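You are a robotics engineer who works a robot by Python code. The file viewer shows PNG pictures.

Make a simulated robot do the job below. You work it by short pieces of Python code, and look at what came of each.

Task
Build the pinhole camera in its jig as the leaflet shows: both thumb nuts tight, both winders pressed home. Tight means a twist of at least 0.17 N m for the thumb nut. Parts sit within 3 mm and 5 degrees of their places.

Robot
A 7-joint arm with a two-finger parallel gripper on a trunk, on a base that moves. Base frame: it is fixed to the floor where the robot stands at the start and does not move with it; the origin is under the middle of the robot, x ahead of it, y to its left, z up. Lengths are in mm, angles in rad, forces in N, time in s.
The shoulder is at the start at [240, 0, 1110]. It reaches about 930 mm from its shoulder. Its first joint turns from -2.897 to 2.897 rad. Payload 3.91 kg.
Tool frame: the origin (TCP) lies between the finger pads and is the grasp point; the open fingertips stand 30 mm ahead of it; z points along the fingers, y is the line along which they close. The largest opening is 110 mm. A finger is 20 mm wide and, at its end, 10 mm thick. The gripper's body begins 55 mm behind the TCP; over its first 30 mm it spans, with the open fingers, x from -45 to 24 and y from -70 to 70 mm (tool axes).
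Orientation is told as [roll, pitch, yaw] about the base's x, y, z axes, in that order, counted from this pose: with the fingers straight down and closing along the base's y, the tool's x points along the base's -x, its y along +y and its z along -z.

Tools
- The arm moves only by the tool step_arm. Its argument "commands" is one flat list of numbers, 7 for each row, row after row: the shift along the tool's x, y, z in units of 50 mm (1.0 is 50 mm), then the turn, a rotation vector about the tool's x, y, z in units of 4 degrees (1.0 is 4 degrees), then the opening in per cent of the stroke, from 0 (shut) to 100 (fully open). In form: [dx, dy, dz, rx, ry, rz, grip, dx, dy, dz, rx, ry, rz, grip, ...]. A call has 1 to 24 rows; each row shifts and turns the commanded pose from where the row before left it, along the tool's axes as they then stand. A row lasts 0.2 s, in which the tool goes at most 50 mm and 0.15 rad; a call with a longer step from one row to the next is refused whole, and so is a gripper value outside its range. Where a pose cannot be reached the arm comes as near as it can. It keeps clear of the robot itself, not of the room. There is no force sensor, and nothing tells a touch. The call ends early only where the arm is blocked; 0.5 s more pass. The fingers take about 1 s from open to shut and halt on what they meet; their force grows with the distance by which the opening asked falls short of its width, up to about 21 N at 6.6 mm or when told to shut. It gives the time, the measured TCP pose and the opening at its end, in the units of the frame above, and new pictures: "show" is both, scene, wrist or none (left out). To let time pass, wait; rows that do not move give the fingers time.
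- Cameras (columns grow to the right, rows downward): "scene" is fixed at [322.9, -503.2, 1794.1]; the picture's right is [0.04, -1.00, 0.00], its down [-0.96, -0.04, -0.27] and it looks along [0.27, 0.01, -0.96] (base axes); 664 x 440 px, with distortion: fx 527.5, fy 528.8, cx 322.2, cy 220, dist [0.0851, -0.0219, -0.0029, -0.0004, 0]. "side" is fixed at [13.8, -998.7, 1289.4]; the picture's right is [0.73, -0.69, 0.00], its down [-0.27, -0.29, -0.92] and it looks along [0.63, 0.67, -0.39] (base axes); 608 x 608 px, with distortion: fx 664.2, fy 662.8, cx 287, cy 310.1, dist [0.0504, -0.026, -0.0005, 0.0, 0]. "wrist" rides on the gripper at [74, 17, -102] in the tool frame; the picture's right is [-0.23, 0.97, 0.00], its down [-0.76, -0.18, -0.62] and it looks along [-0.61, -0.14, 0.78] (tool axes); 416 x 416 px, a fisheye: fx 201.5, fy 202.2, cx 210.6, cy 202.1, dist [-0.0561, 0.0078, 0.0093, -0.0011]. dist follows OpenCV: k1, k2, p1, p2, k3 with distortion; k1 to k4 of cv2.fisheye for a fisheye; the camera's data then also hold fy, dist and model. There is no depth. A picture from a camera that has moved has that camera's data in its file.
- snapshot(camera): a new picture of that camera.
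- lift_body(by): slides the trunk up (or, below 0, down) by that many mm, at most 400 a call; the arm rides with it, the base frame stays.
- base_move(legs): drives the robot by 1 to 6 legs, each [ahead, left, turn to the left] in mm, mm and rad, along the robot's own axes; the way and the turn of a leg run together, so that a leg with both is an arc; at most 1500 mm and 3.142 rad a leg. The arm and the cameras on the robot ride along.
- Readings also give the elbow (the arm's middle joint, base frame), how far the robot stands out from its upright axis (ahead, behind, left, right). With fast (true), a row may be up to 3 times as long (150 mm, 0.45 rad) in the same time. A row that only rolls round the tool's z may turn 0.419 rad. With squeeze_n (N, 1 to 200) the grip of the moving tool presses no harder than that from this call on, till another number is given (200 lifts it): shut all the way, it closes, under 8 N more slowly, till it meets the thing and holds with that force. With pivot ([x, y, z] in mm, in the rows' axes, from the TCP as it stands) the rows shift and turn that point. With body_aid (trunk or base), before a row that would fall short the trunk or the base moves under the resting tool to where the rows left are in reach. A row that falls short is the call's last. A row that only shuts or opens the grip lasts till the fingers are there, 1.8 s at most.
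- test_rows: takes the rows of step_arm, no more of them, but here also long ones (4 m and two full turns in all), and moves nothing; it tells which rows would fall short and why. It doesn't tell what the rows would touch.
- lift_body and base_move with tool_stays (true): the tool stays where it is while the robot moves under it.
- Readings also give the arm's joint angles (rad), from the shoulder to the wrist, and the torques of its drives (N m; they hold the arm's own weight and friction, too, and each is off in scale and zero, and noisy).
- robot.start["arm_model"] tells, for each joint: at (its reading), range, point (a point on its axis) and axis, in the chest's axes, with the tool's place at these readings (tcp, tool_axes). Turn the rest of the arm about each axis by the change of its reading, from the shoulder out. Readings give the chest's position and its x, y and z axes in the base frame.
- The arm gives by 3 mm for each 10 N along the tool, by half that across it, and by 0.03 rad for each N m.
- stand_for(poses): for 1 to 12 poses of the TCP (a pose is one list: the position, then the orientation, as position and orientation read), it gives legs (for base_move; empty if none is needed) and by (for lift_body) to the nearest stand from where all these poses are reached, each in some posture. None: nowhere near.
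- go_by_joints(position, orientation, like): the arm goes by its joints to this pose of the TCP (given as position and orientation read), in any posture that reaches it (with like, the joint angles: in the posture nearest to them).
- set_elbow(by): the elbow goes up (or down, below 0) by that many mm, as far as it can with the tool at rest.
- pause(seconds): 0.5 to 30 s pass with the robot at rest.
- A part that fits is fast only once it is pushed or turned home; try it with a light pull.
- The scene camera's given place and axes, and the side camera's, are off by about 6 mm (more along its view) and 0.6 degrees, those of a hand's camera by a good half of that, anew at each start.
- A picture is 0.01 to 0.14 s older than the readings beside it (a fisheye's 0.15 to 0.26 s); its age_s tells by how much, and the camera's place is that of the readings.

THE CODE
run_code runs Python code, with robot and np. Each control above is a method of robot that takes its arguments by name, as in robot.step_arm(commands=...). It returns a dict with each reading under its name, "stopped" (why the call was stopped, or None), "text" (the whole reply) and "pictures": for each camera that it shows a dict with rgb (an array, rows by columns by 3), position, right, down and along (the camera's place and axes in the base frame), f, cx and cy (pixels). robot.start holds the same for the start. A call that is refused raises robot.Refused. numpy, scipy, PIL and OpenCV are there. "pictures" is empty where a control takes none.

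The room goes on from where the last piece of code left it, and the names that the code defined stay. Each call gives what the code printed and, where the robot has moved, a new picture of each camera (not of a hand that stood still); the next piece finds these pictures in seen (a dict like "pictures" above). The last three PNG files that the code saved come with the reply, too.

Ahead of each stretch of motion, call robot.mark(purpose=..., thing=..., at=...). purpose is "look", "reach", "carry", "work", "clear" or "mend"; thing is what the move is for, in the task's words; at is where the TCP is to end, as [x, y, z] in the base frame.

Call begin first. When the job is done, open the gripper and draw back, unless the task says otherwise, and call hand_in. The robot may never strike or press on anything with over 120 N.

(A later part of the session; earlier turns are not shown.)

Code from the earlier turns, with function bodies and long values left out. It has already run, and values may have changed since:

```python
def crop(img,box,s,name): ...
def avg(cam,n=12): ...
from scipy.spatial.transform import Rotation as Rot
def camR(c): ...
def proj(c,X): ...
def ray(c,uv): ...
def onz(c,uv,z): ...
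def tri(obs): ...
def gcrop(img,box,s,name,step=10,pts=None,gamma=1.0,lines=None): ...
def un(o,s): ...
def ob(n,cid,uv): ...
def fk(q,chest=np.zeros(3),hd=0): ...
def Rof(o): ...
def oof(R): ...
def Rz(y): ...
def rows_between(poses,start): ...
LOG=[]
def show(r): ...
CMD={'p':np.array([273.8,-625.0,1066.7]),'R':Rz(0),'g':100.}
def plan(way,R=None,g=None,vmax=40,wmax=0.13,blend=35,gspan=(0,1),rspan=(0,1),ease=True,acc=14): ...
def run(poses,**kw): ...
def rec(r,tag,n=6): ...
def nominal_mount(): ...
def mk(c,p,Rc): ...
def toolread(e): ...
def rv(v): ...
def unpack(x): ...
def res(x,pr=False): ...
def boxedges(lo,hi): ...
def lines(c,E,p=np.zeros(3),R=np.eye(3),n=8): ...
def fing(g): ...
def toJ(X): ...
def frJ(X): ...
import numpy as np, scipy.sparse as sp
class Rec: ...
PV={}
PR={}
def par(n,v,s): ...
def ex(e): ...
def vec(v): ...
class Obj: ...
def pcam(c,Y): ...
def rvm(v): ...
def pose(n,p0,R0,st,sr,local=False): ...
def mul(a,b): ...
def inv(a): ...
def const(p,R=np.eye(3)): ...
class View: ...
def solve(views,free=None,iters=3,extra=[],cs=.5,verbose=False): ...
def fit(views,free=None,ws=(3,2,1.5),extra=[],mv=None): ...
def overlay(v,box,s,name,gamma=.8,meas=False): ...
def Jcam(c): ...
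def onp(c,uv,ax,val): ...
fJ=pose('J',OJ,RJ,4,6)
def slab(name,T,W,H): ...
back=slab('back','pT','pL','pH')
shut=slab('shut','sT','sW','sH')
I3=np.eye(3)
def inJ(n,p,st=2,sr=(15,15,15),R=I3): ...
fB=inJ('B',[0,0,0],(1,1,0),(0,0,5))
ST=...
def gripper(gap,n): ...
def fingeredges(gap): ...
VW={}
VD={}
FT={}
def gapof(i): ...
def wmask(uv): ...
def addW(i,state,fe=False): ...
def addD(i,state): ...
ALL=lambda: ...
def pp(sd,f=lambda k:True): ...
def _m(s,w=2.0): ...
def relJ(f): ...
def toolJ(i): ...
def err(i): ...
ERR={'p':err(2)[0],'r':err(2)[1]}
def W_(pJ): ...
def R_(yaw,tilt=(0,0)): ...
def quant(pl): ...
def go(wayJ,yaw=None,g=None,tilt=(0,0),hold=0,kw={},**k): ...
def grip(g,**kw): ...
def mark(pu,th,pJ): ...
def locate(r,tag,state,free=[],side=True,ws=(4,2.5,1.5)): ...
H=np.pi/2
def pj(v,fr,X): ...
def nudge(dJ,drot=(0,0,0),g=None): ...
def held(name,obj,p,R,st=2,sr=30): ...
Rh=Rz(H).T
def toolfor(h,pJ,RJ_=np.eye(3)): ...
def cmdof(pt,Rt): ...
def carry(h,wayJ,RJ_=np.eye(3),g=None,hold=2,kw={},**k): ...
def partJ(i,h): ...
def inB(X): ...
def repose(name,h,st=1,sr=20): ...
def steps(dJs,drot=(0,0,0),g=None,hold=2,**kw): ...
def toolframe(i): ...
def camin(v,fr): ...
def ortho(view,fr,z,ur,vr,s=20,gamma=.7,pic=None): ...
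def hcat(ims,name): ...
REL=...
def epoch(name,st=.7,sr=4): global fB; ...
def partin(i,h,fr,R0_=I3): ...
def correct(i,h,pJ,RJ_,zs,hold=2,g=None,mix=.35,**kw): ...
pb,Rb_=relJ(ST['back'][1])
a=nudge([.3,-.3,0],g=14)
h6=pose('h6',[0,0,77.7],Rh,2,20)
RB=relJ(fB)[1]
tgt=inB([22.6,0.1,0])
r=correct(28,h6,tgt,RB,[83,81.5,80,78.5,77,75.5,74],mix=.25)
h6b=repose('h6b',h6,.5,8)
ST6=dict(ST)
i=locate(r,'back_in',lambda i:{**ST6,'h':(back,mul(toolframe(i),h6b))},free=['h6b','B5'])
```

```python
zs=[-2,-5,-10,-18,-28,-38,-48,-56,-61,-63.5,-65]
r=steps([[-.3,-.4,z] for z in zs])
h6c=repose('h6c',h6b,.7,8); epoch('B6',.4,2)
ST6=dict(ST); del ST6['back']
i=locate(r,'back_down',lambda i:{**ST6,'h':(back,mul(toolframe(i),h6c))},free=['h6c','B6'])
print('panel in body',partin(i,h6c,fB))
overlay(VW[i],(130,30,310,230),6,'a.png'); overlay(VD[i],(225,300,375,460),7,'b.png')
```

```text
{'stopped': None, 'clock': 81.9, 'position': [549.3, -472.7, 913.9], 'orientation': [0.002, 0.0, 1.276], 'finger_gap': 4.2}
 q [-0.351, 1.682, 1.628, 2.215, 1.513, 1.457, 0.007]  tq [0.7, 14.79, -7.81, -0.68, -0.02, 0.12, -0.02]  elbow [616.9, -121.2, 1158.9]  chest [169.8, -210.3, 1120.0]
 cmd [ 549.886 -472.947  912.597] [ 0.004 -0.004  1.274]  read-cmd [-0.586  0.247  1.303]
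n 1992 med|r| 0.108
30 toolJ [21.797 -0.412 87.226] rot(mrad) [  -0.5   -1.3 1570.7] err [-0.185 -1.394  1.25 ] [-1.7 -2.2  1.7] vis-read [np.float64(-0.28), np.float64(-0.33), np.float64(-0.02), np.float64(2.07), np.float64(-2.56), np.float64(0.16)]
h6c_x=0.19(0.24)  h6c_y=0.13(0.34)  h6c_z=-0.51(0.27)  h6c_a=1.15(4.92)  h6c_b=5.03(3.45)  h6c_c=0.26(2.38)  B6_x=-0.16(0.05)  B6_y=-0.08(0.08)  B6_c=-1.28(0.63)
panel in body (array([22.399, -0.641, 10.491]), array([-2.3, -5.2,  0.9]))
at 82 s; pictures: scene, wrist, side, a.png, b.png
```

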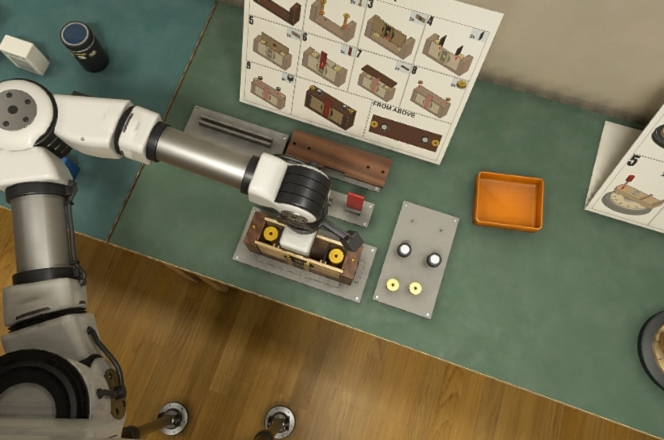

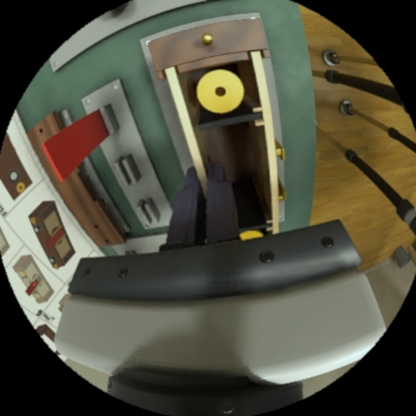

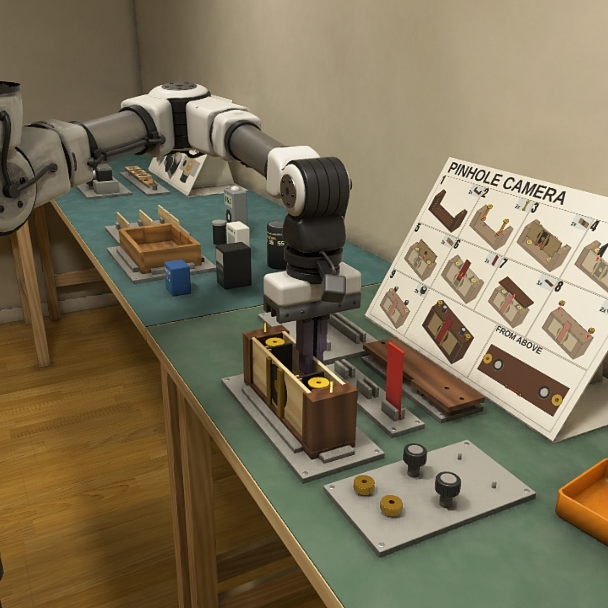

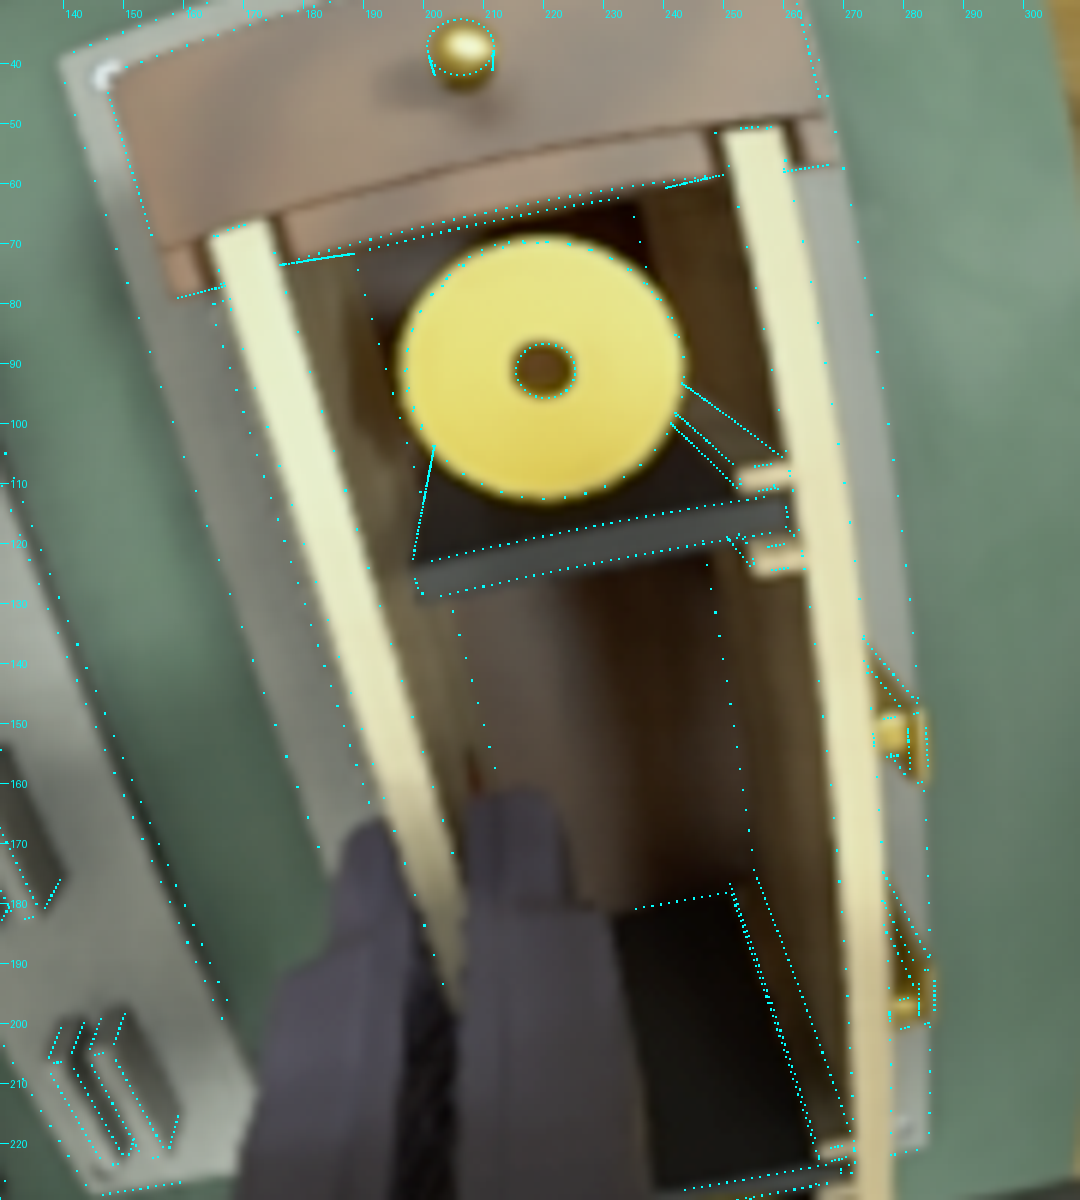

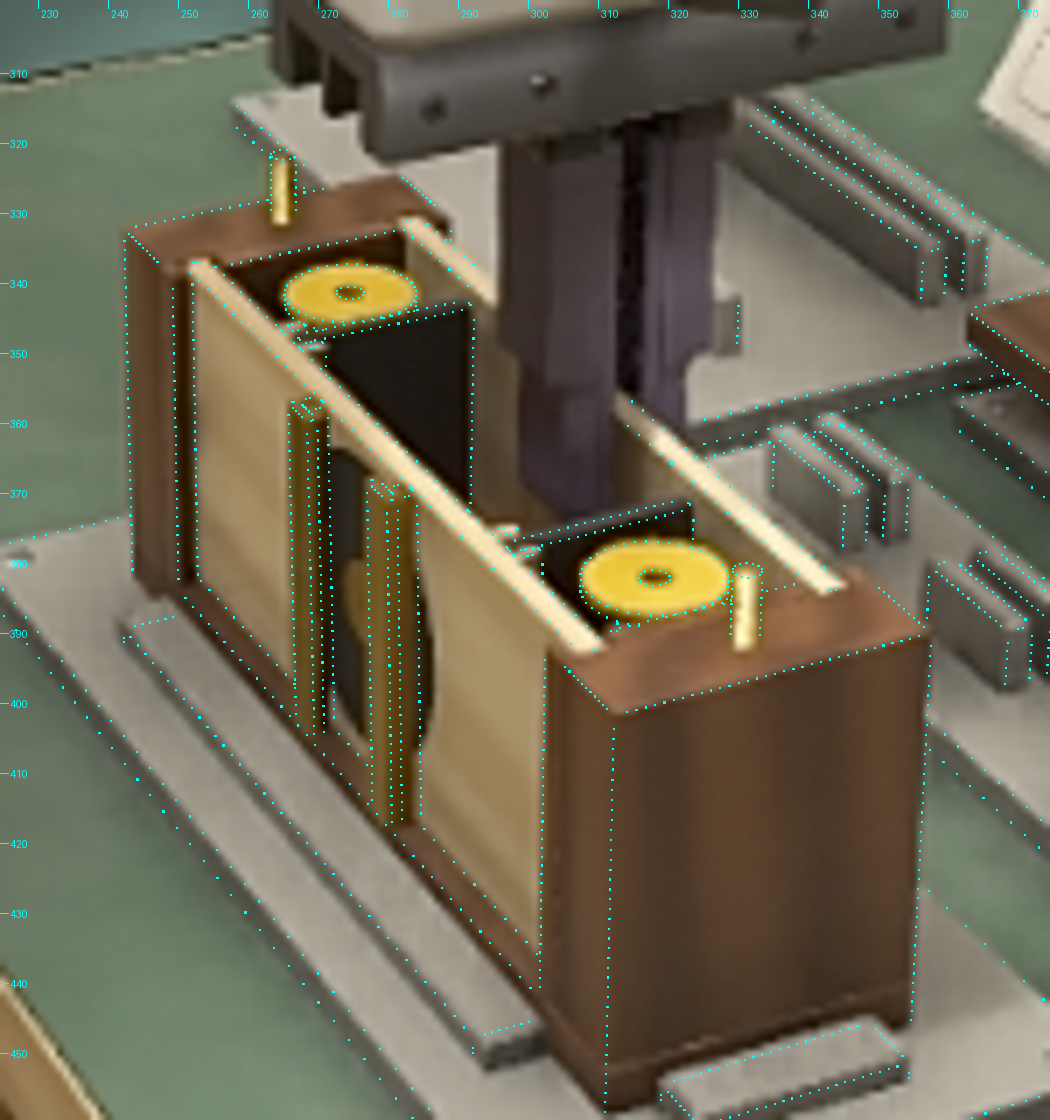

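```python
mark('clear','back panel',[22,0,130])
r=grip(18)
mark('reach','shutter',[110,-60,107])
ERR.update(p=np.array([0,-.6,.2]),r=np.array([-.002,.001,0]))
r=go([[21.9,-.3,146],[109.8,-59.9,146],[109.8,-59.9,107]],H,hold=2,blend=20,vmax=35,acc=12,rspan=(.3,.8))
REL['back']=(back,pose('bkR',[22.5,0,10],I3,(.5,.6,.5),(3,10,3)))
epoch('B7',.3,2)
i=locate(r,'sh_at',ST,free=['B7','bkR','frR','sht'],ws=(3,2,1.5))
print(relJ(ST['shut'][1])[0],relJ(mul(ST['shut'][1],const([0,0,87])))[0])
overlay(VW[i],(150,80,380,240),6,'a.png'); overlay(VD[i],(225,260,435,460),6,'b.png')
```

```text
{'stopped': None, 'clock': 82.9, 'position': [549.7, -473.4, 913.1], 'orientation': [0.002, 0.0, 1.276], 'finger_gap': 20.1}
 q [-0.351, 1.682, 1.632, 2.217, 1.517, 1.456, 0.007]  tq [1.19, 14.7, -8.65, -1.1, 0.15, 0.06, -0.06]  elbow [616.9, -121.2, 1158.9]  chest [169.9, -210.3, 1119.9]
 cmd [ 549.886 -472.947  912.597] [ 0.004 -0.004  1.274]  read-cmd [-0.186 -0.453  0.503]
{'stopped': None, 'clock': 85.0, 'position': [617.6, -556.5, 933.7], 'orientation': [0.002, 0.0, 1.276], 'finger_gap': 20.1}
 q [-0.14, 1.705, 1.606, 1.841, 1.449, 1.503, 0.169]  tq [0.92, 18.01, -10.23, -1.24, 0.11, 0.07, 0.0]  elbow [630.8, -197.5, 1159.2]  chest [170.1, -209.5, 1112.8]
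 cmd [ 616.666 -556.258  933.169] [ 0.001 -0.004  1.276]  read-cmd [ 0.934 -0.242  0.531]
n 1988 med|r| 0.103
31 toolJ [110.108 -60.432 106.723] rot(mrad) [   2.1    1.  1570.6] err [ 0.14  -1.198 -0.079] [-2.3  3.3 -0.2] vis-read [np.float64(-0.51), np.float64(-0.03), np.float64(-0.18), np.float64(0.39), np.float64(0.24), np.float64(1.16)]
sht_x=-0.17(0.24)  sht_y=0.67(0.19)  sht_z=0.00(0.01)  sht_a=-0.21(1.79)  sht_b=-33.31(3.01)  sht_c=-4.08(5.68)  frR_x=0.76(0.21)  frR_y=0.15(0.24)  frR_z=0.45(0.13)  frR_a=-0.10(1.73)  frR_b=-14.57(3.37)  frR_c=0.66(1.90)  bkR_x=-0.69(0.26)  bkR_y=-0.40(0.25)  bkR_z=0.30(0.14)  bkR_a=-0.27(1.87)  bkR_b=4.62(4.05)  bkR_c=0.73(1.90)  B7_x=0.08(0.06)  B7_y=0.26(0.08)  B7_c=-0.24(0.65)
[110.334 -59.332   0.   ] [107.437 -59.308  86.952]
at 85 s; pictures: scene, wrist, side, a.png, b.png
```

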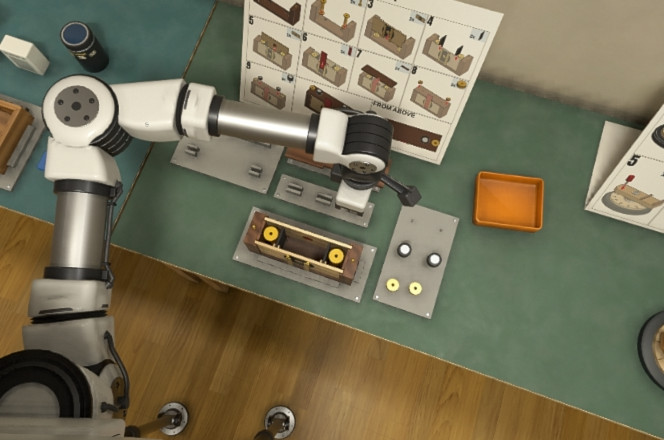

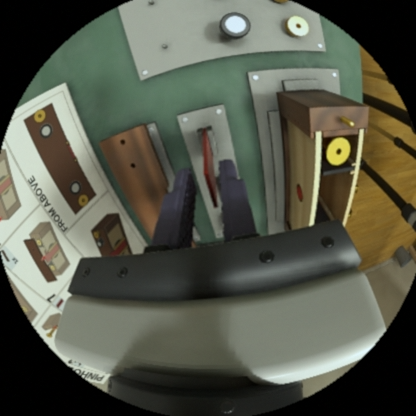

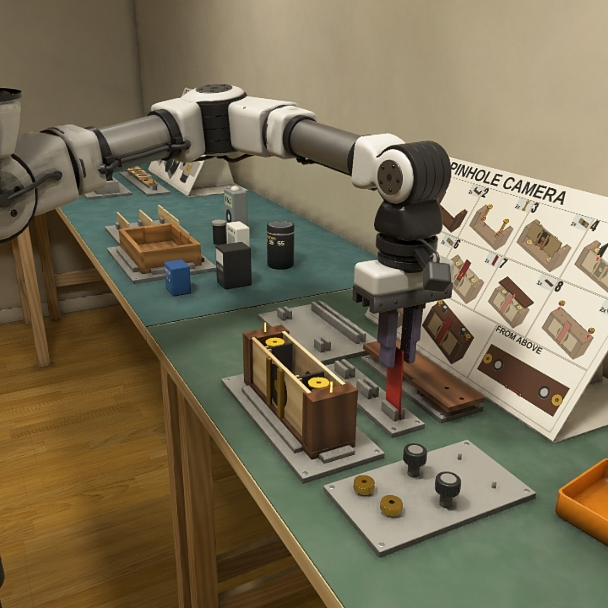

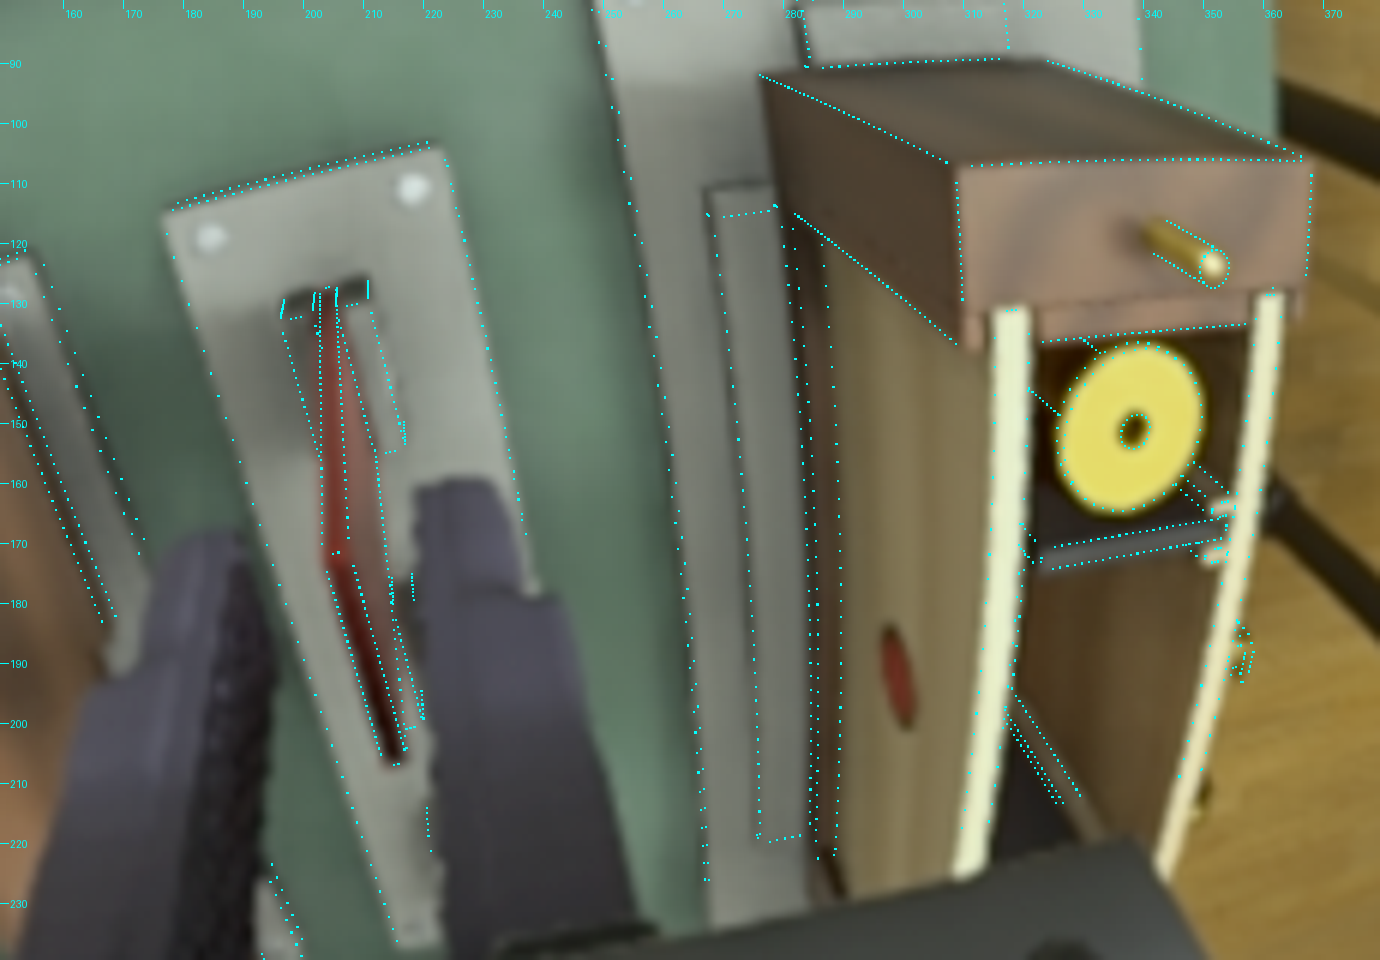

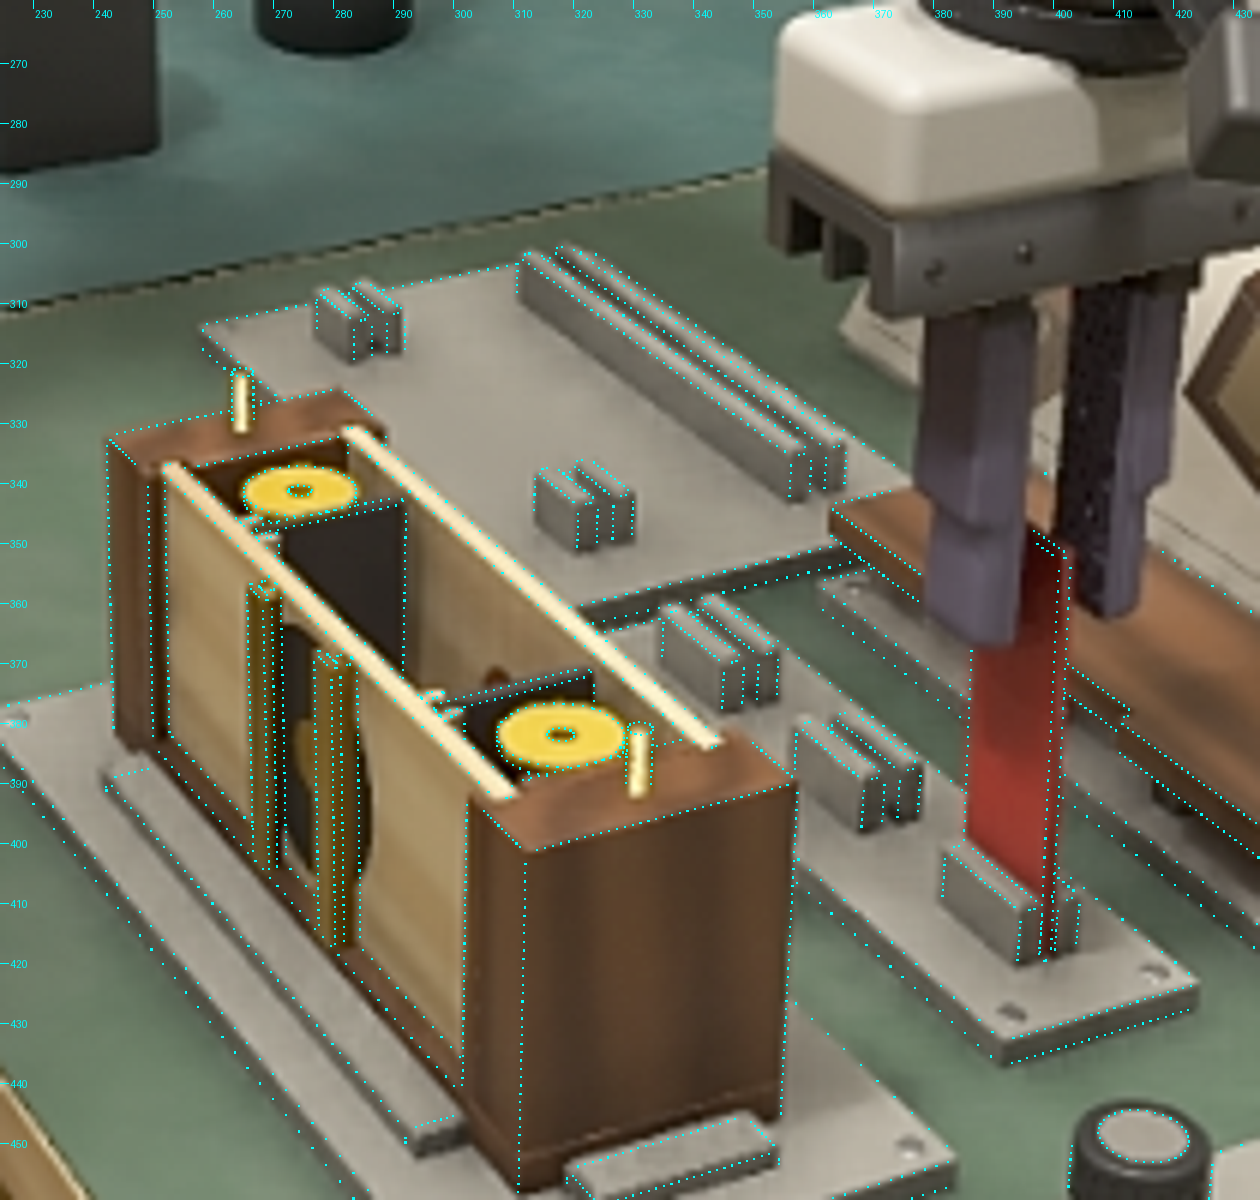

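```python
a=nudge([0,.6,0],g=12); r=run([a,(a[0],a[1],0)])
ff=ST['front'][1]
ts=relJ(mul(ff,const([-4.45,0,67.5])))[0]; print(ts)
mark('carry','shutter',[ts[0],ts[1],117])
ERR.update(p=np.array([0,-.6,.5]),r=np.array([-.002,.001,0]))
r=go([[110.1,-59.7,204],[ts[0],ts[1],204],[ts[0],ts[1],190]],H,hold=2,blend=22)
ST7=dict(ST); del ST7['shut']
h7=pose('h7',[-.5,0,106.7],Rh,2,20)
i=locate(r,'sh_over',lambda i:{**ST7,'h':(shut,mul(toolframe(i),h7))},free=['h7','B7'],ws=(4,3,2,1.5))
print('shutter in front panel',partin(i,h7,ff))
overlay(VW[i],(160,80,260,210),10,'a.png'); overlay(VD[i],(235,250,345,410),8,'b.png')
```

```text
{'stopped': None, 'clock': 86.2, 'position': [617.4, -555.7, 933.8], 'orientation': [0.002, 0.0, 1.276], 'finger_gap': 2.0}
 q [-0.143, 1.705, 1.606, 1.845, 1.449, 1.503, 0.169]  tq [1.22, 17.97, -9.69, -1.42, 0.05, 0.1, -0.02]  elbow [629.8, -195.3, 1159.6]  chest [170.1, -209.5, 1112.8]
 cmd [ 616.84  -555.684  933.171] [ 0.001 -0.004  1.276]  read-cmd [ 0.56  -0.016  0.629]
[-27.509   0.448  77.725]
{'stopped': None, 'clock': 88.5, 'position': [503.2, -458.4, 1017.3], 'orientation': [0.002, 0.0, 1.276], 'finger_gap': 2.0}
 q [-0.389, 1.827, 1.333, 2.3, 1.222, 1.569, -0.079]  tq [1.66, 13.16, -8.53, -3.07, 0.02, 0.16, 0.06]  elbow [603.9, -113.3, 1210.6]  chest [169.0, -209.5, 1111.5]
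 cmd [ 502.884 -458.825 1016.206] [ 0.001 -0.004  1.276]  read-cmd [0.316 0.425 1.094]
n 1866 med|r| 0.096
32 toolJ [-27.874   1.242 190.81 ] rot(mrad) [  -0.2    2.  1570.2] err [-0.118  0.263  1.312] [-4.   1.4 -0.6] vis-read [np.float64(0.71), np.float64(-0.93), np.float64(0.72), np.float64(0.02), np.float64(1.01), np.float64(0.11)]
B7_x=0.05(0.05)  B7_y=0.23(0.09)  B7_c=0.15(0.66)  h7_x=0.25(1.18)  h7_y=-0.56(0.49)  h7_z=-0.00(0.71)  h7_a=5.11(5.14)  h7_b=-3.04(10.88)  h7_c=-10.73(9.39)
shutter in front panel (array([-4.104,  0.873, 73.882]), array([ 1.2,  9.2, 11.2]))
at 89 s; pictures: scene, wrist, side, a.png, b.png
```

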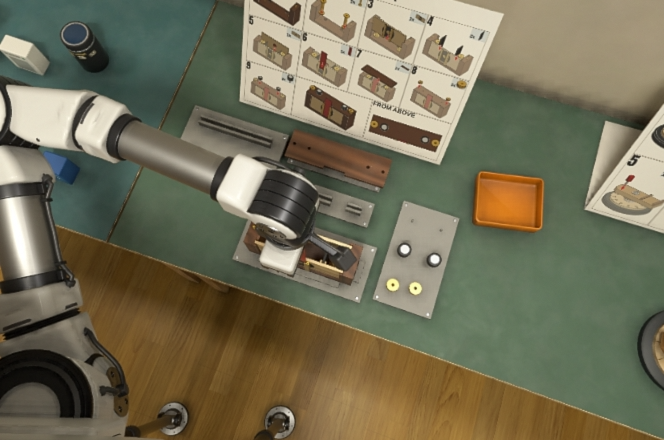

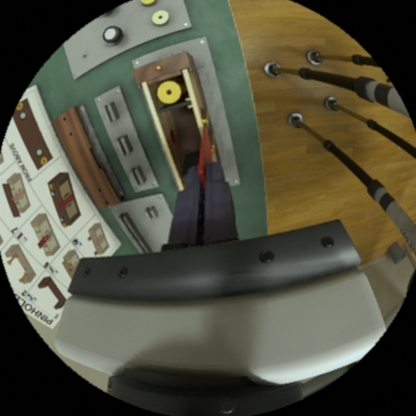

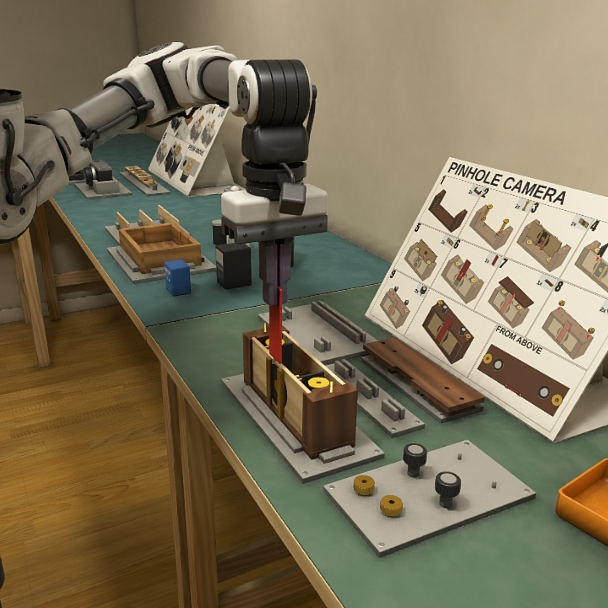

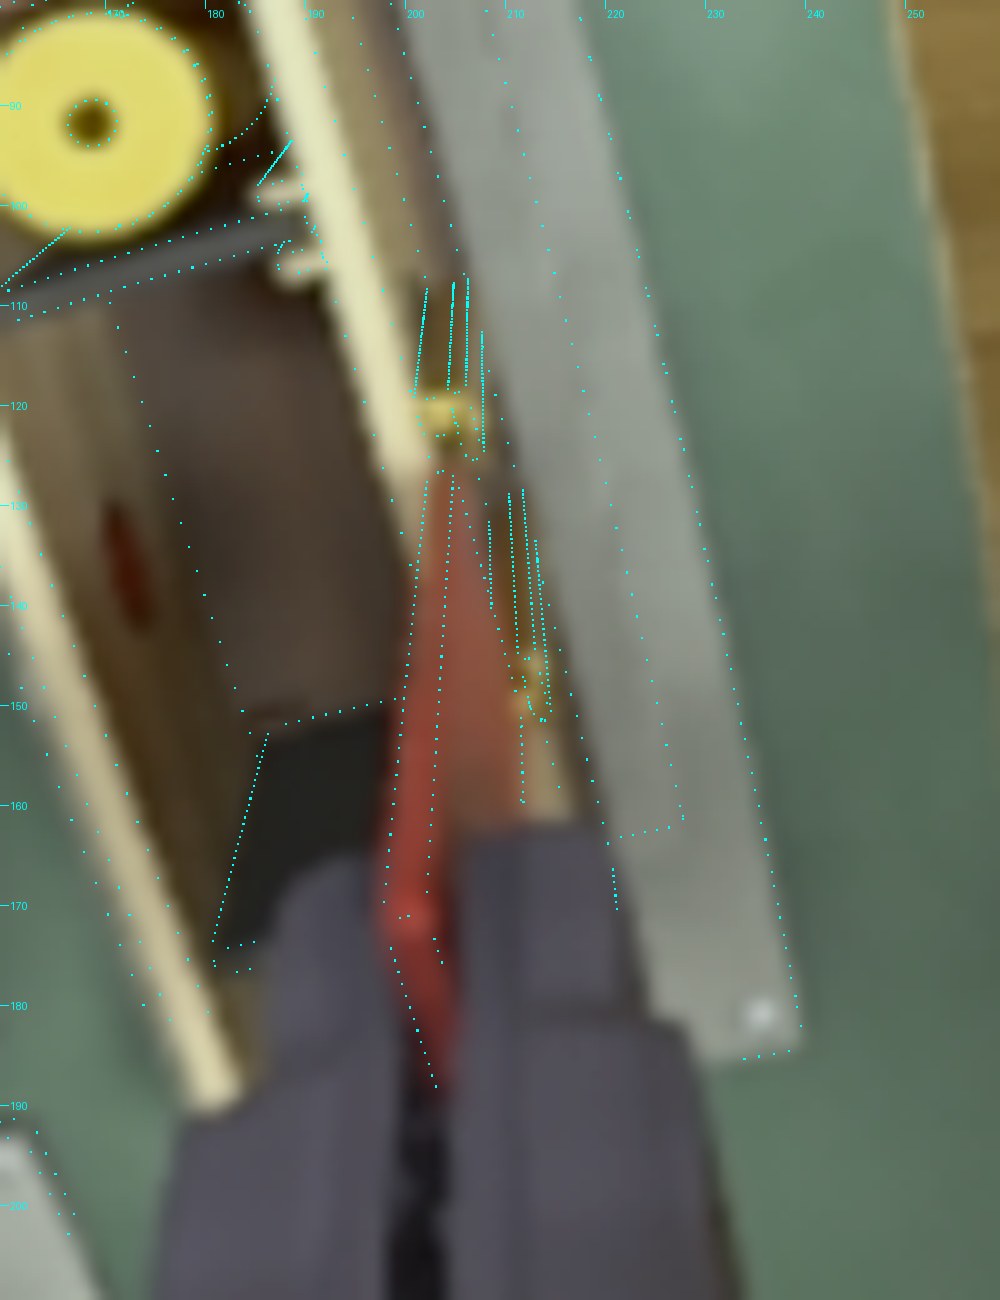

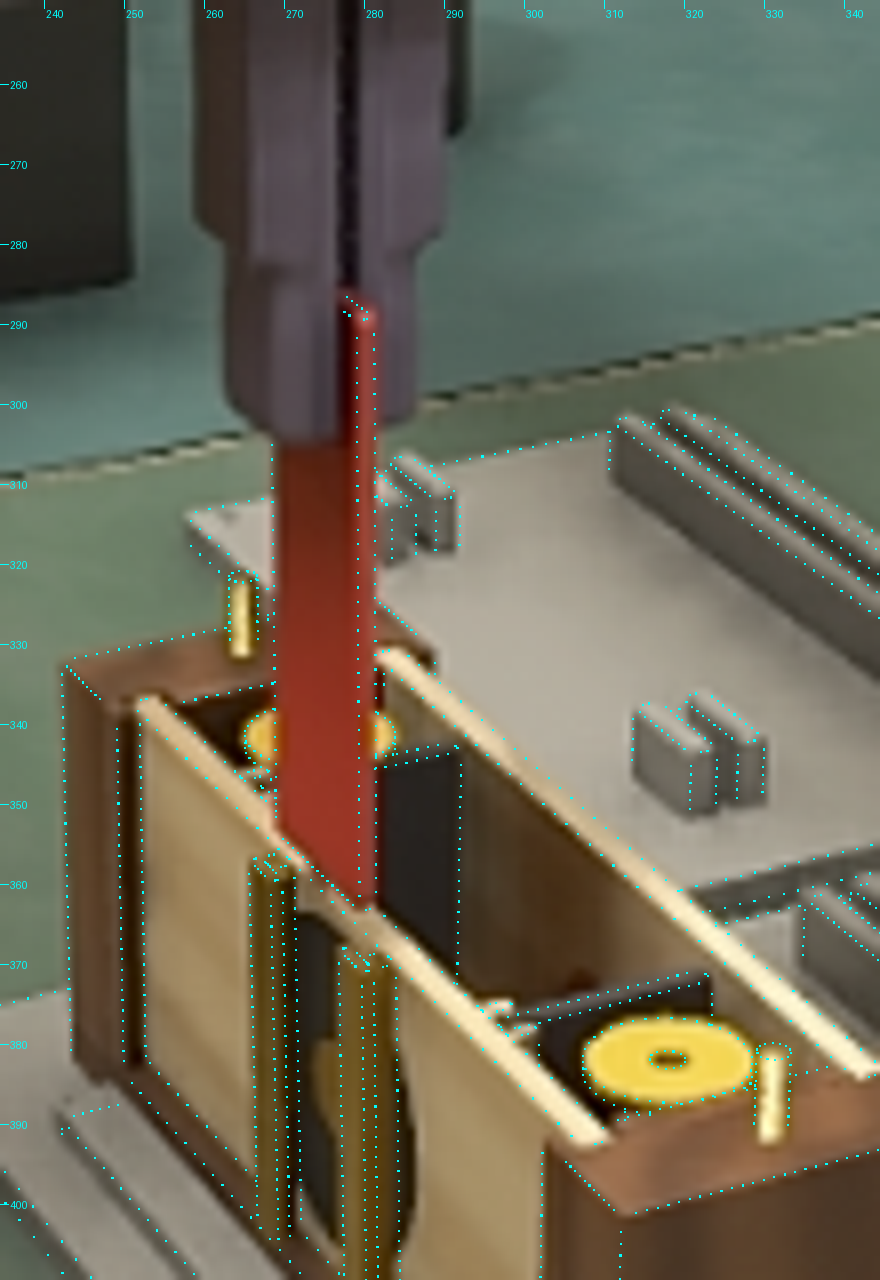

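```python
def correctF(i,h,fr,xy,zs,R0_=I3,hold=2,g=None,mix=.3,**kw):
    ep,er=err(i); ep=(1-mix)*ep+mix*np.array([0,-.55,.3]); er=(1-mix)*er+mix*np.array([-.002,.001,0]); pl=[]
    pf,Rf=relJ(fr); p,R=fJ(PV)
    for z in zs:
        pt,Rt=toolfor(h,pf+Rf@np.array([xy[0],xy[1],z]),Rf@R0_)
        pl.append((p+R@pt-ep,Rot.from_rotvec(-er).as_matrix()@R@Rt,CMD['g'] if g is None else g))
    return run(pl+[pl[-1]]*hold,**kw)
# the flat pads fix the shutter's plane: use that as a prior
for k,s in (('h7_y',.25),('h7_a',4),('h7_c',3)): PR[k]=(0,s)
sd=fit([VW[32],VD[32]],free=set(FT[32].keys+h7.keys),ws=(1.5,1.5)); pp(sd); print(partin(32,h7,ff))
Rtilt=Rot.from_rotvec([0,.005,0]).as_matrix()
r=correctF(32,h7,ff,(-4.75,0),[72,70.5,69,67.5,66,64.5,63],Rtilt)
h7b=repose('h7b',h7,.5,6); epoch('B8',.3,2); ff=ST['front'][1]
ST7=dict(ST); del ST7['shut']
i=locate(r,'sh_in',lambda i:{**ST7,'h':(shut,mul(toolframe(i),h7b))},free=['h7b','B8'])
print('shutter in front panel',partin(i,h7b,ff))
gcrop(LOG[i]['W']['rgb'],(180,100,240,180),14,'a.png',gamma=.8); overlay(VD[i],(245,280,325,400),10,'b.png')
```

```text
n 1871 med|r| 0.097
n 1872 med|r| 0.097
h7_x=1.30(0.70)  h7_y=0.04(0.20)  h7_z=-0.83(0.49)  h7_a=-0.09(2.28)  h7_b=-1.45(7.54)  h7_c=-1.07(2.87)  T32_x=0.68(0.12)  T32_y=-0.86(0.15)  T32_z=0.77(0.21)  T32_a=-0.26(0.79)  T32_b=1.00(0.79)  T32_c=0.18(0.56)
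(array([-4.731, -0.156, 74.764]), array([-0.7, 14.3,  1.7]))
{'stopped': None, 'clock': 90.4, 'position': [501.9, -457.1, 1004.1], 'orientation': [-0.006, -0.002, 1.277], 'finger_gap': 2.0}
 q [-0.386, 1.819, 1.367, 2.316, 1.257, 1.552, -0.087]  tq [1.24, 13.45, -8.61, -2.45, 0.03, 0.12, 0.01]  elbow [605.4, -113.7, 1206.8]  chest [169.1, -209.6, 1111.5]
 cmd [ 502.051 -458.214 1004.758] [-0.008 -0.004  1.274]  read-cmd [-0.151  1.114 -0.658]
n 1896 med|r| 0.101
33 toolJ [-27.995   1.249 177.855] rot(mrad) [  -7.2   -1.8 1570.1] err [ 0.587 -0.277 -0.195] [0.4 2.6 1.2] vis-read [np.float64(-0.28), np.float64(0.3), np.float64(-0.24), np.float64(0.05), np.float64(1.31), np.float64(0.61)]
h7b_x=0.11(0.40)  h7b_y=0.02(0.25)  h7b_z=-0.29(0.36)  h7b_a=0.38(2.85)  h7b_b=1.97(4.73)  h7b_c=-2.51(5.21)  B8_x=0.03(0.05)  B8_y=0.06(0.09)  B8_c=-0.01(0.65)
shutter in front panel (array([-4.308,  0.053, 62.047]), array([1.4, 7.1, 4.1]))
at 90 s; pictures: scene, wrist, side, a.png, b.png
```

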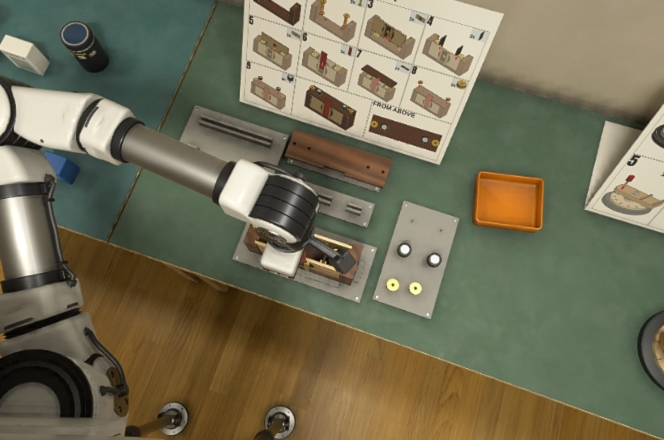

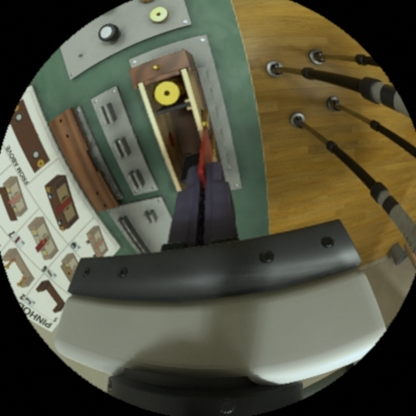

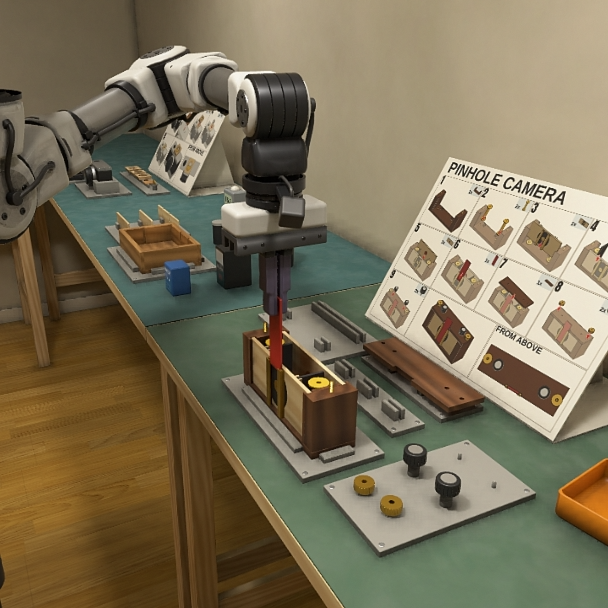

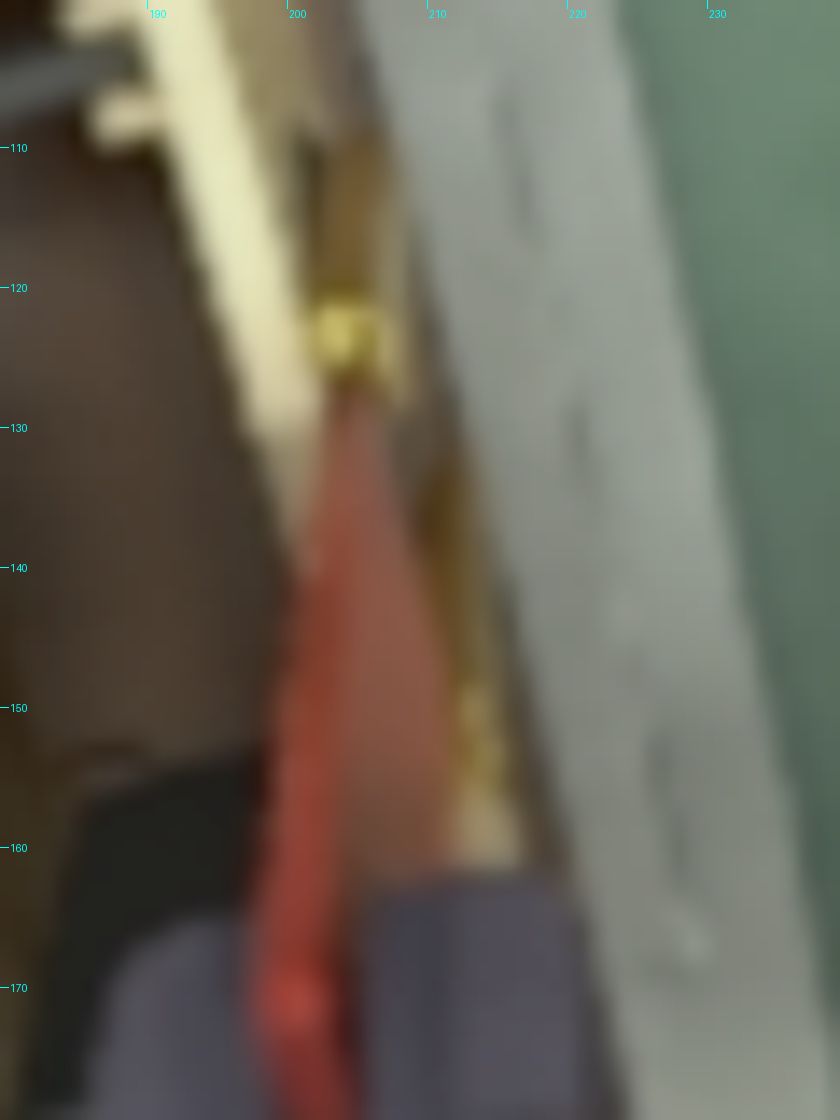

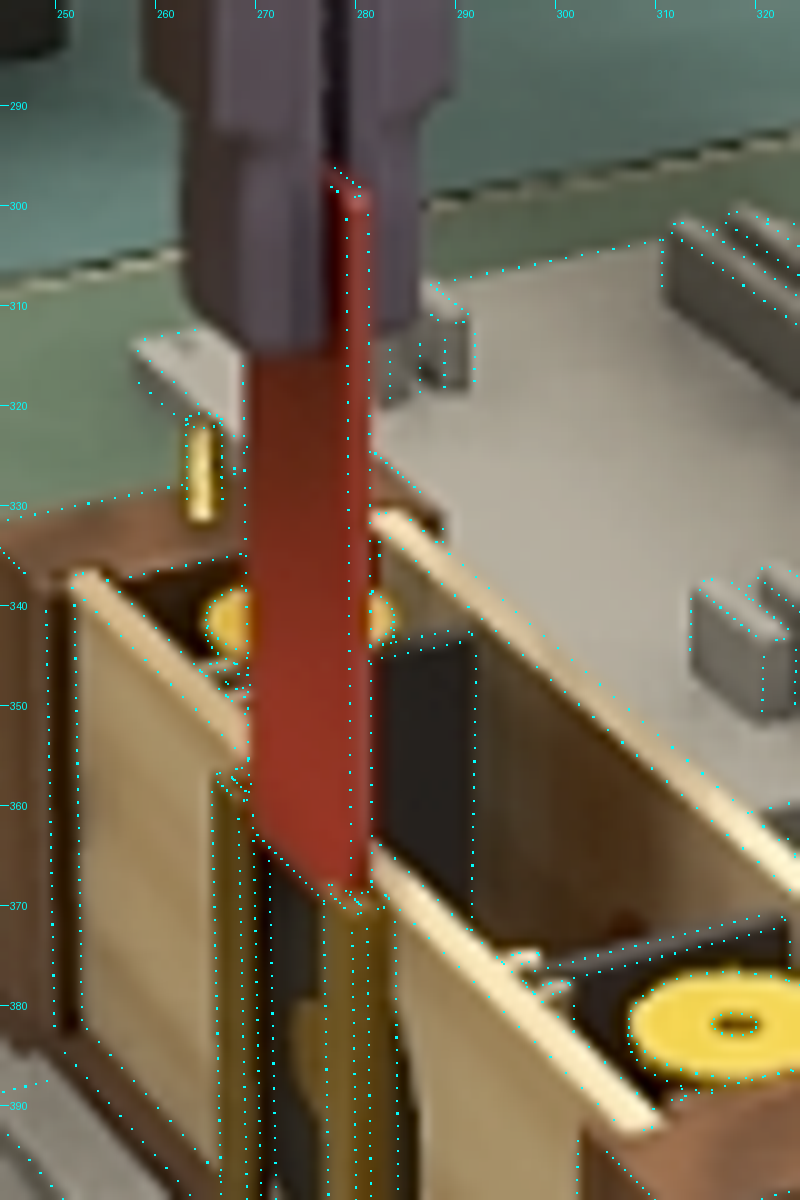

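```python
r=correctF(33,h7b,ff,(-4.5,0),[60,57,52,44,34,24,15,8,3.5,1,-.6],Rtilt,mix=.2)
h7c=repose('h7c',h7b,.7,6); epoch('B9',.3,2); ff=ST['front'][1]
ST7=dict(ST); del ST7['shut']
i=locate(r,'sh_down',lambda i:{**ST7,'h':(shut,mul(toolframe(i),h7c))},free=['h7c','B9','frR'])
print('shutter in body',partin(i,h7c,fB))
overlay(VW[i],(130,60,270,210),8,'a.png'); overlay(VD[i],(235,310,345,450),9,'b.png')
```

```text
{'stopped': None, 'clock': 93.1, 'position': [502.9, -458.0, 944.7], 'orientation': [-0.006, -0.001, 1.277], 'finger_gap': 2.0}
 q [-0.372, 1.759, 1.529, 2.354, 1.414, 1.47, -0.113]  tq [1.42, 13.36, -7.31, -1.78, 0.08, 0.09, -0.03]  elbow [612.7, -114.5, 1181.3]  chest [168.9, -209.5, 1111.6]
 cmd [ 502.607 -458.085  942.013] [-0.01  -0.003  1.271]  read-cmd [0.293 0.085 2.687]
n 1938 med|r| 0.098
34 toolJ [-28.11    1.251 117.142] rot(mrad) [  -8.2   -1.6 1570. ] err [-0.146 -0.241  1.838] [1.3 3.  4.9] vis-read [np.float64(-0.36), np.float64(-1.72), np.float64(0.36), np.float64(-0.08), np.float64(-1.96), np.float64(-0.21)]
frR_x=0.48(0.19)  frR_y=0.07(0.18)  frR_z=0.64(0.18)  frR_a=-0.17(1.92)  frR_b=-13.04(2.67)  frR_c=-0.09(1.82)  h7c_x=-0.21(0.54)  h7c_y=0.02(0.42)  h7c_z=-0.45(0.45)  h7c_a=0.95(4.41)  h7c_b=2.41(5.14)  h7c_c=-0.53(5.93)  B9_x=0.04(0.06)  B9_y=0.00(0.09)  B9_c=-0.44(0.69)
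shutter in body (array([-26.929,   0.382,  12.007]), array([-1.4, -9.4,  5.5]))
at 93 s; pictures: scene, wrist, side, a.png, b.png
```

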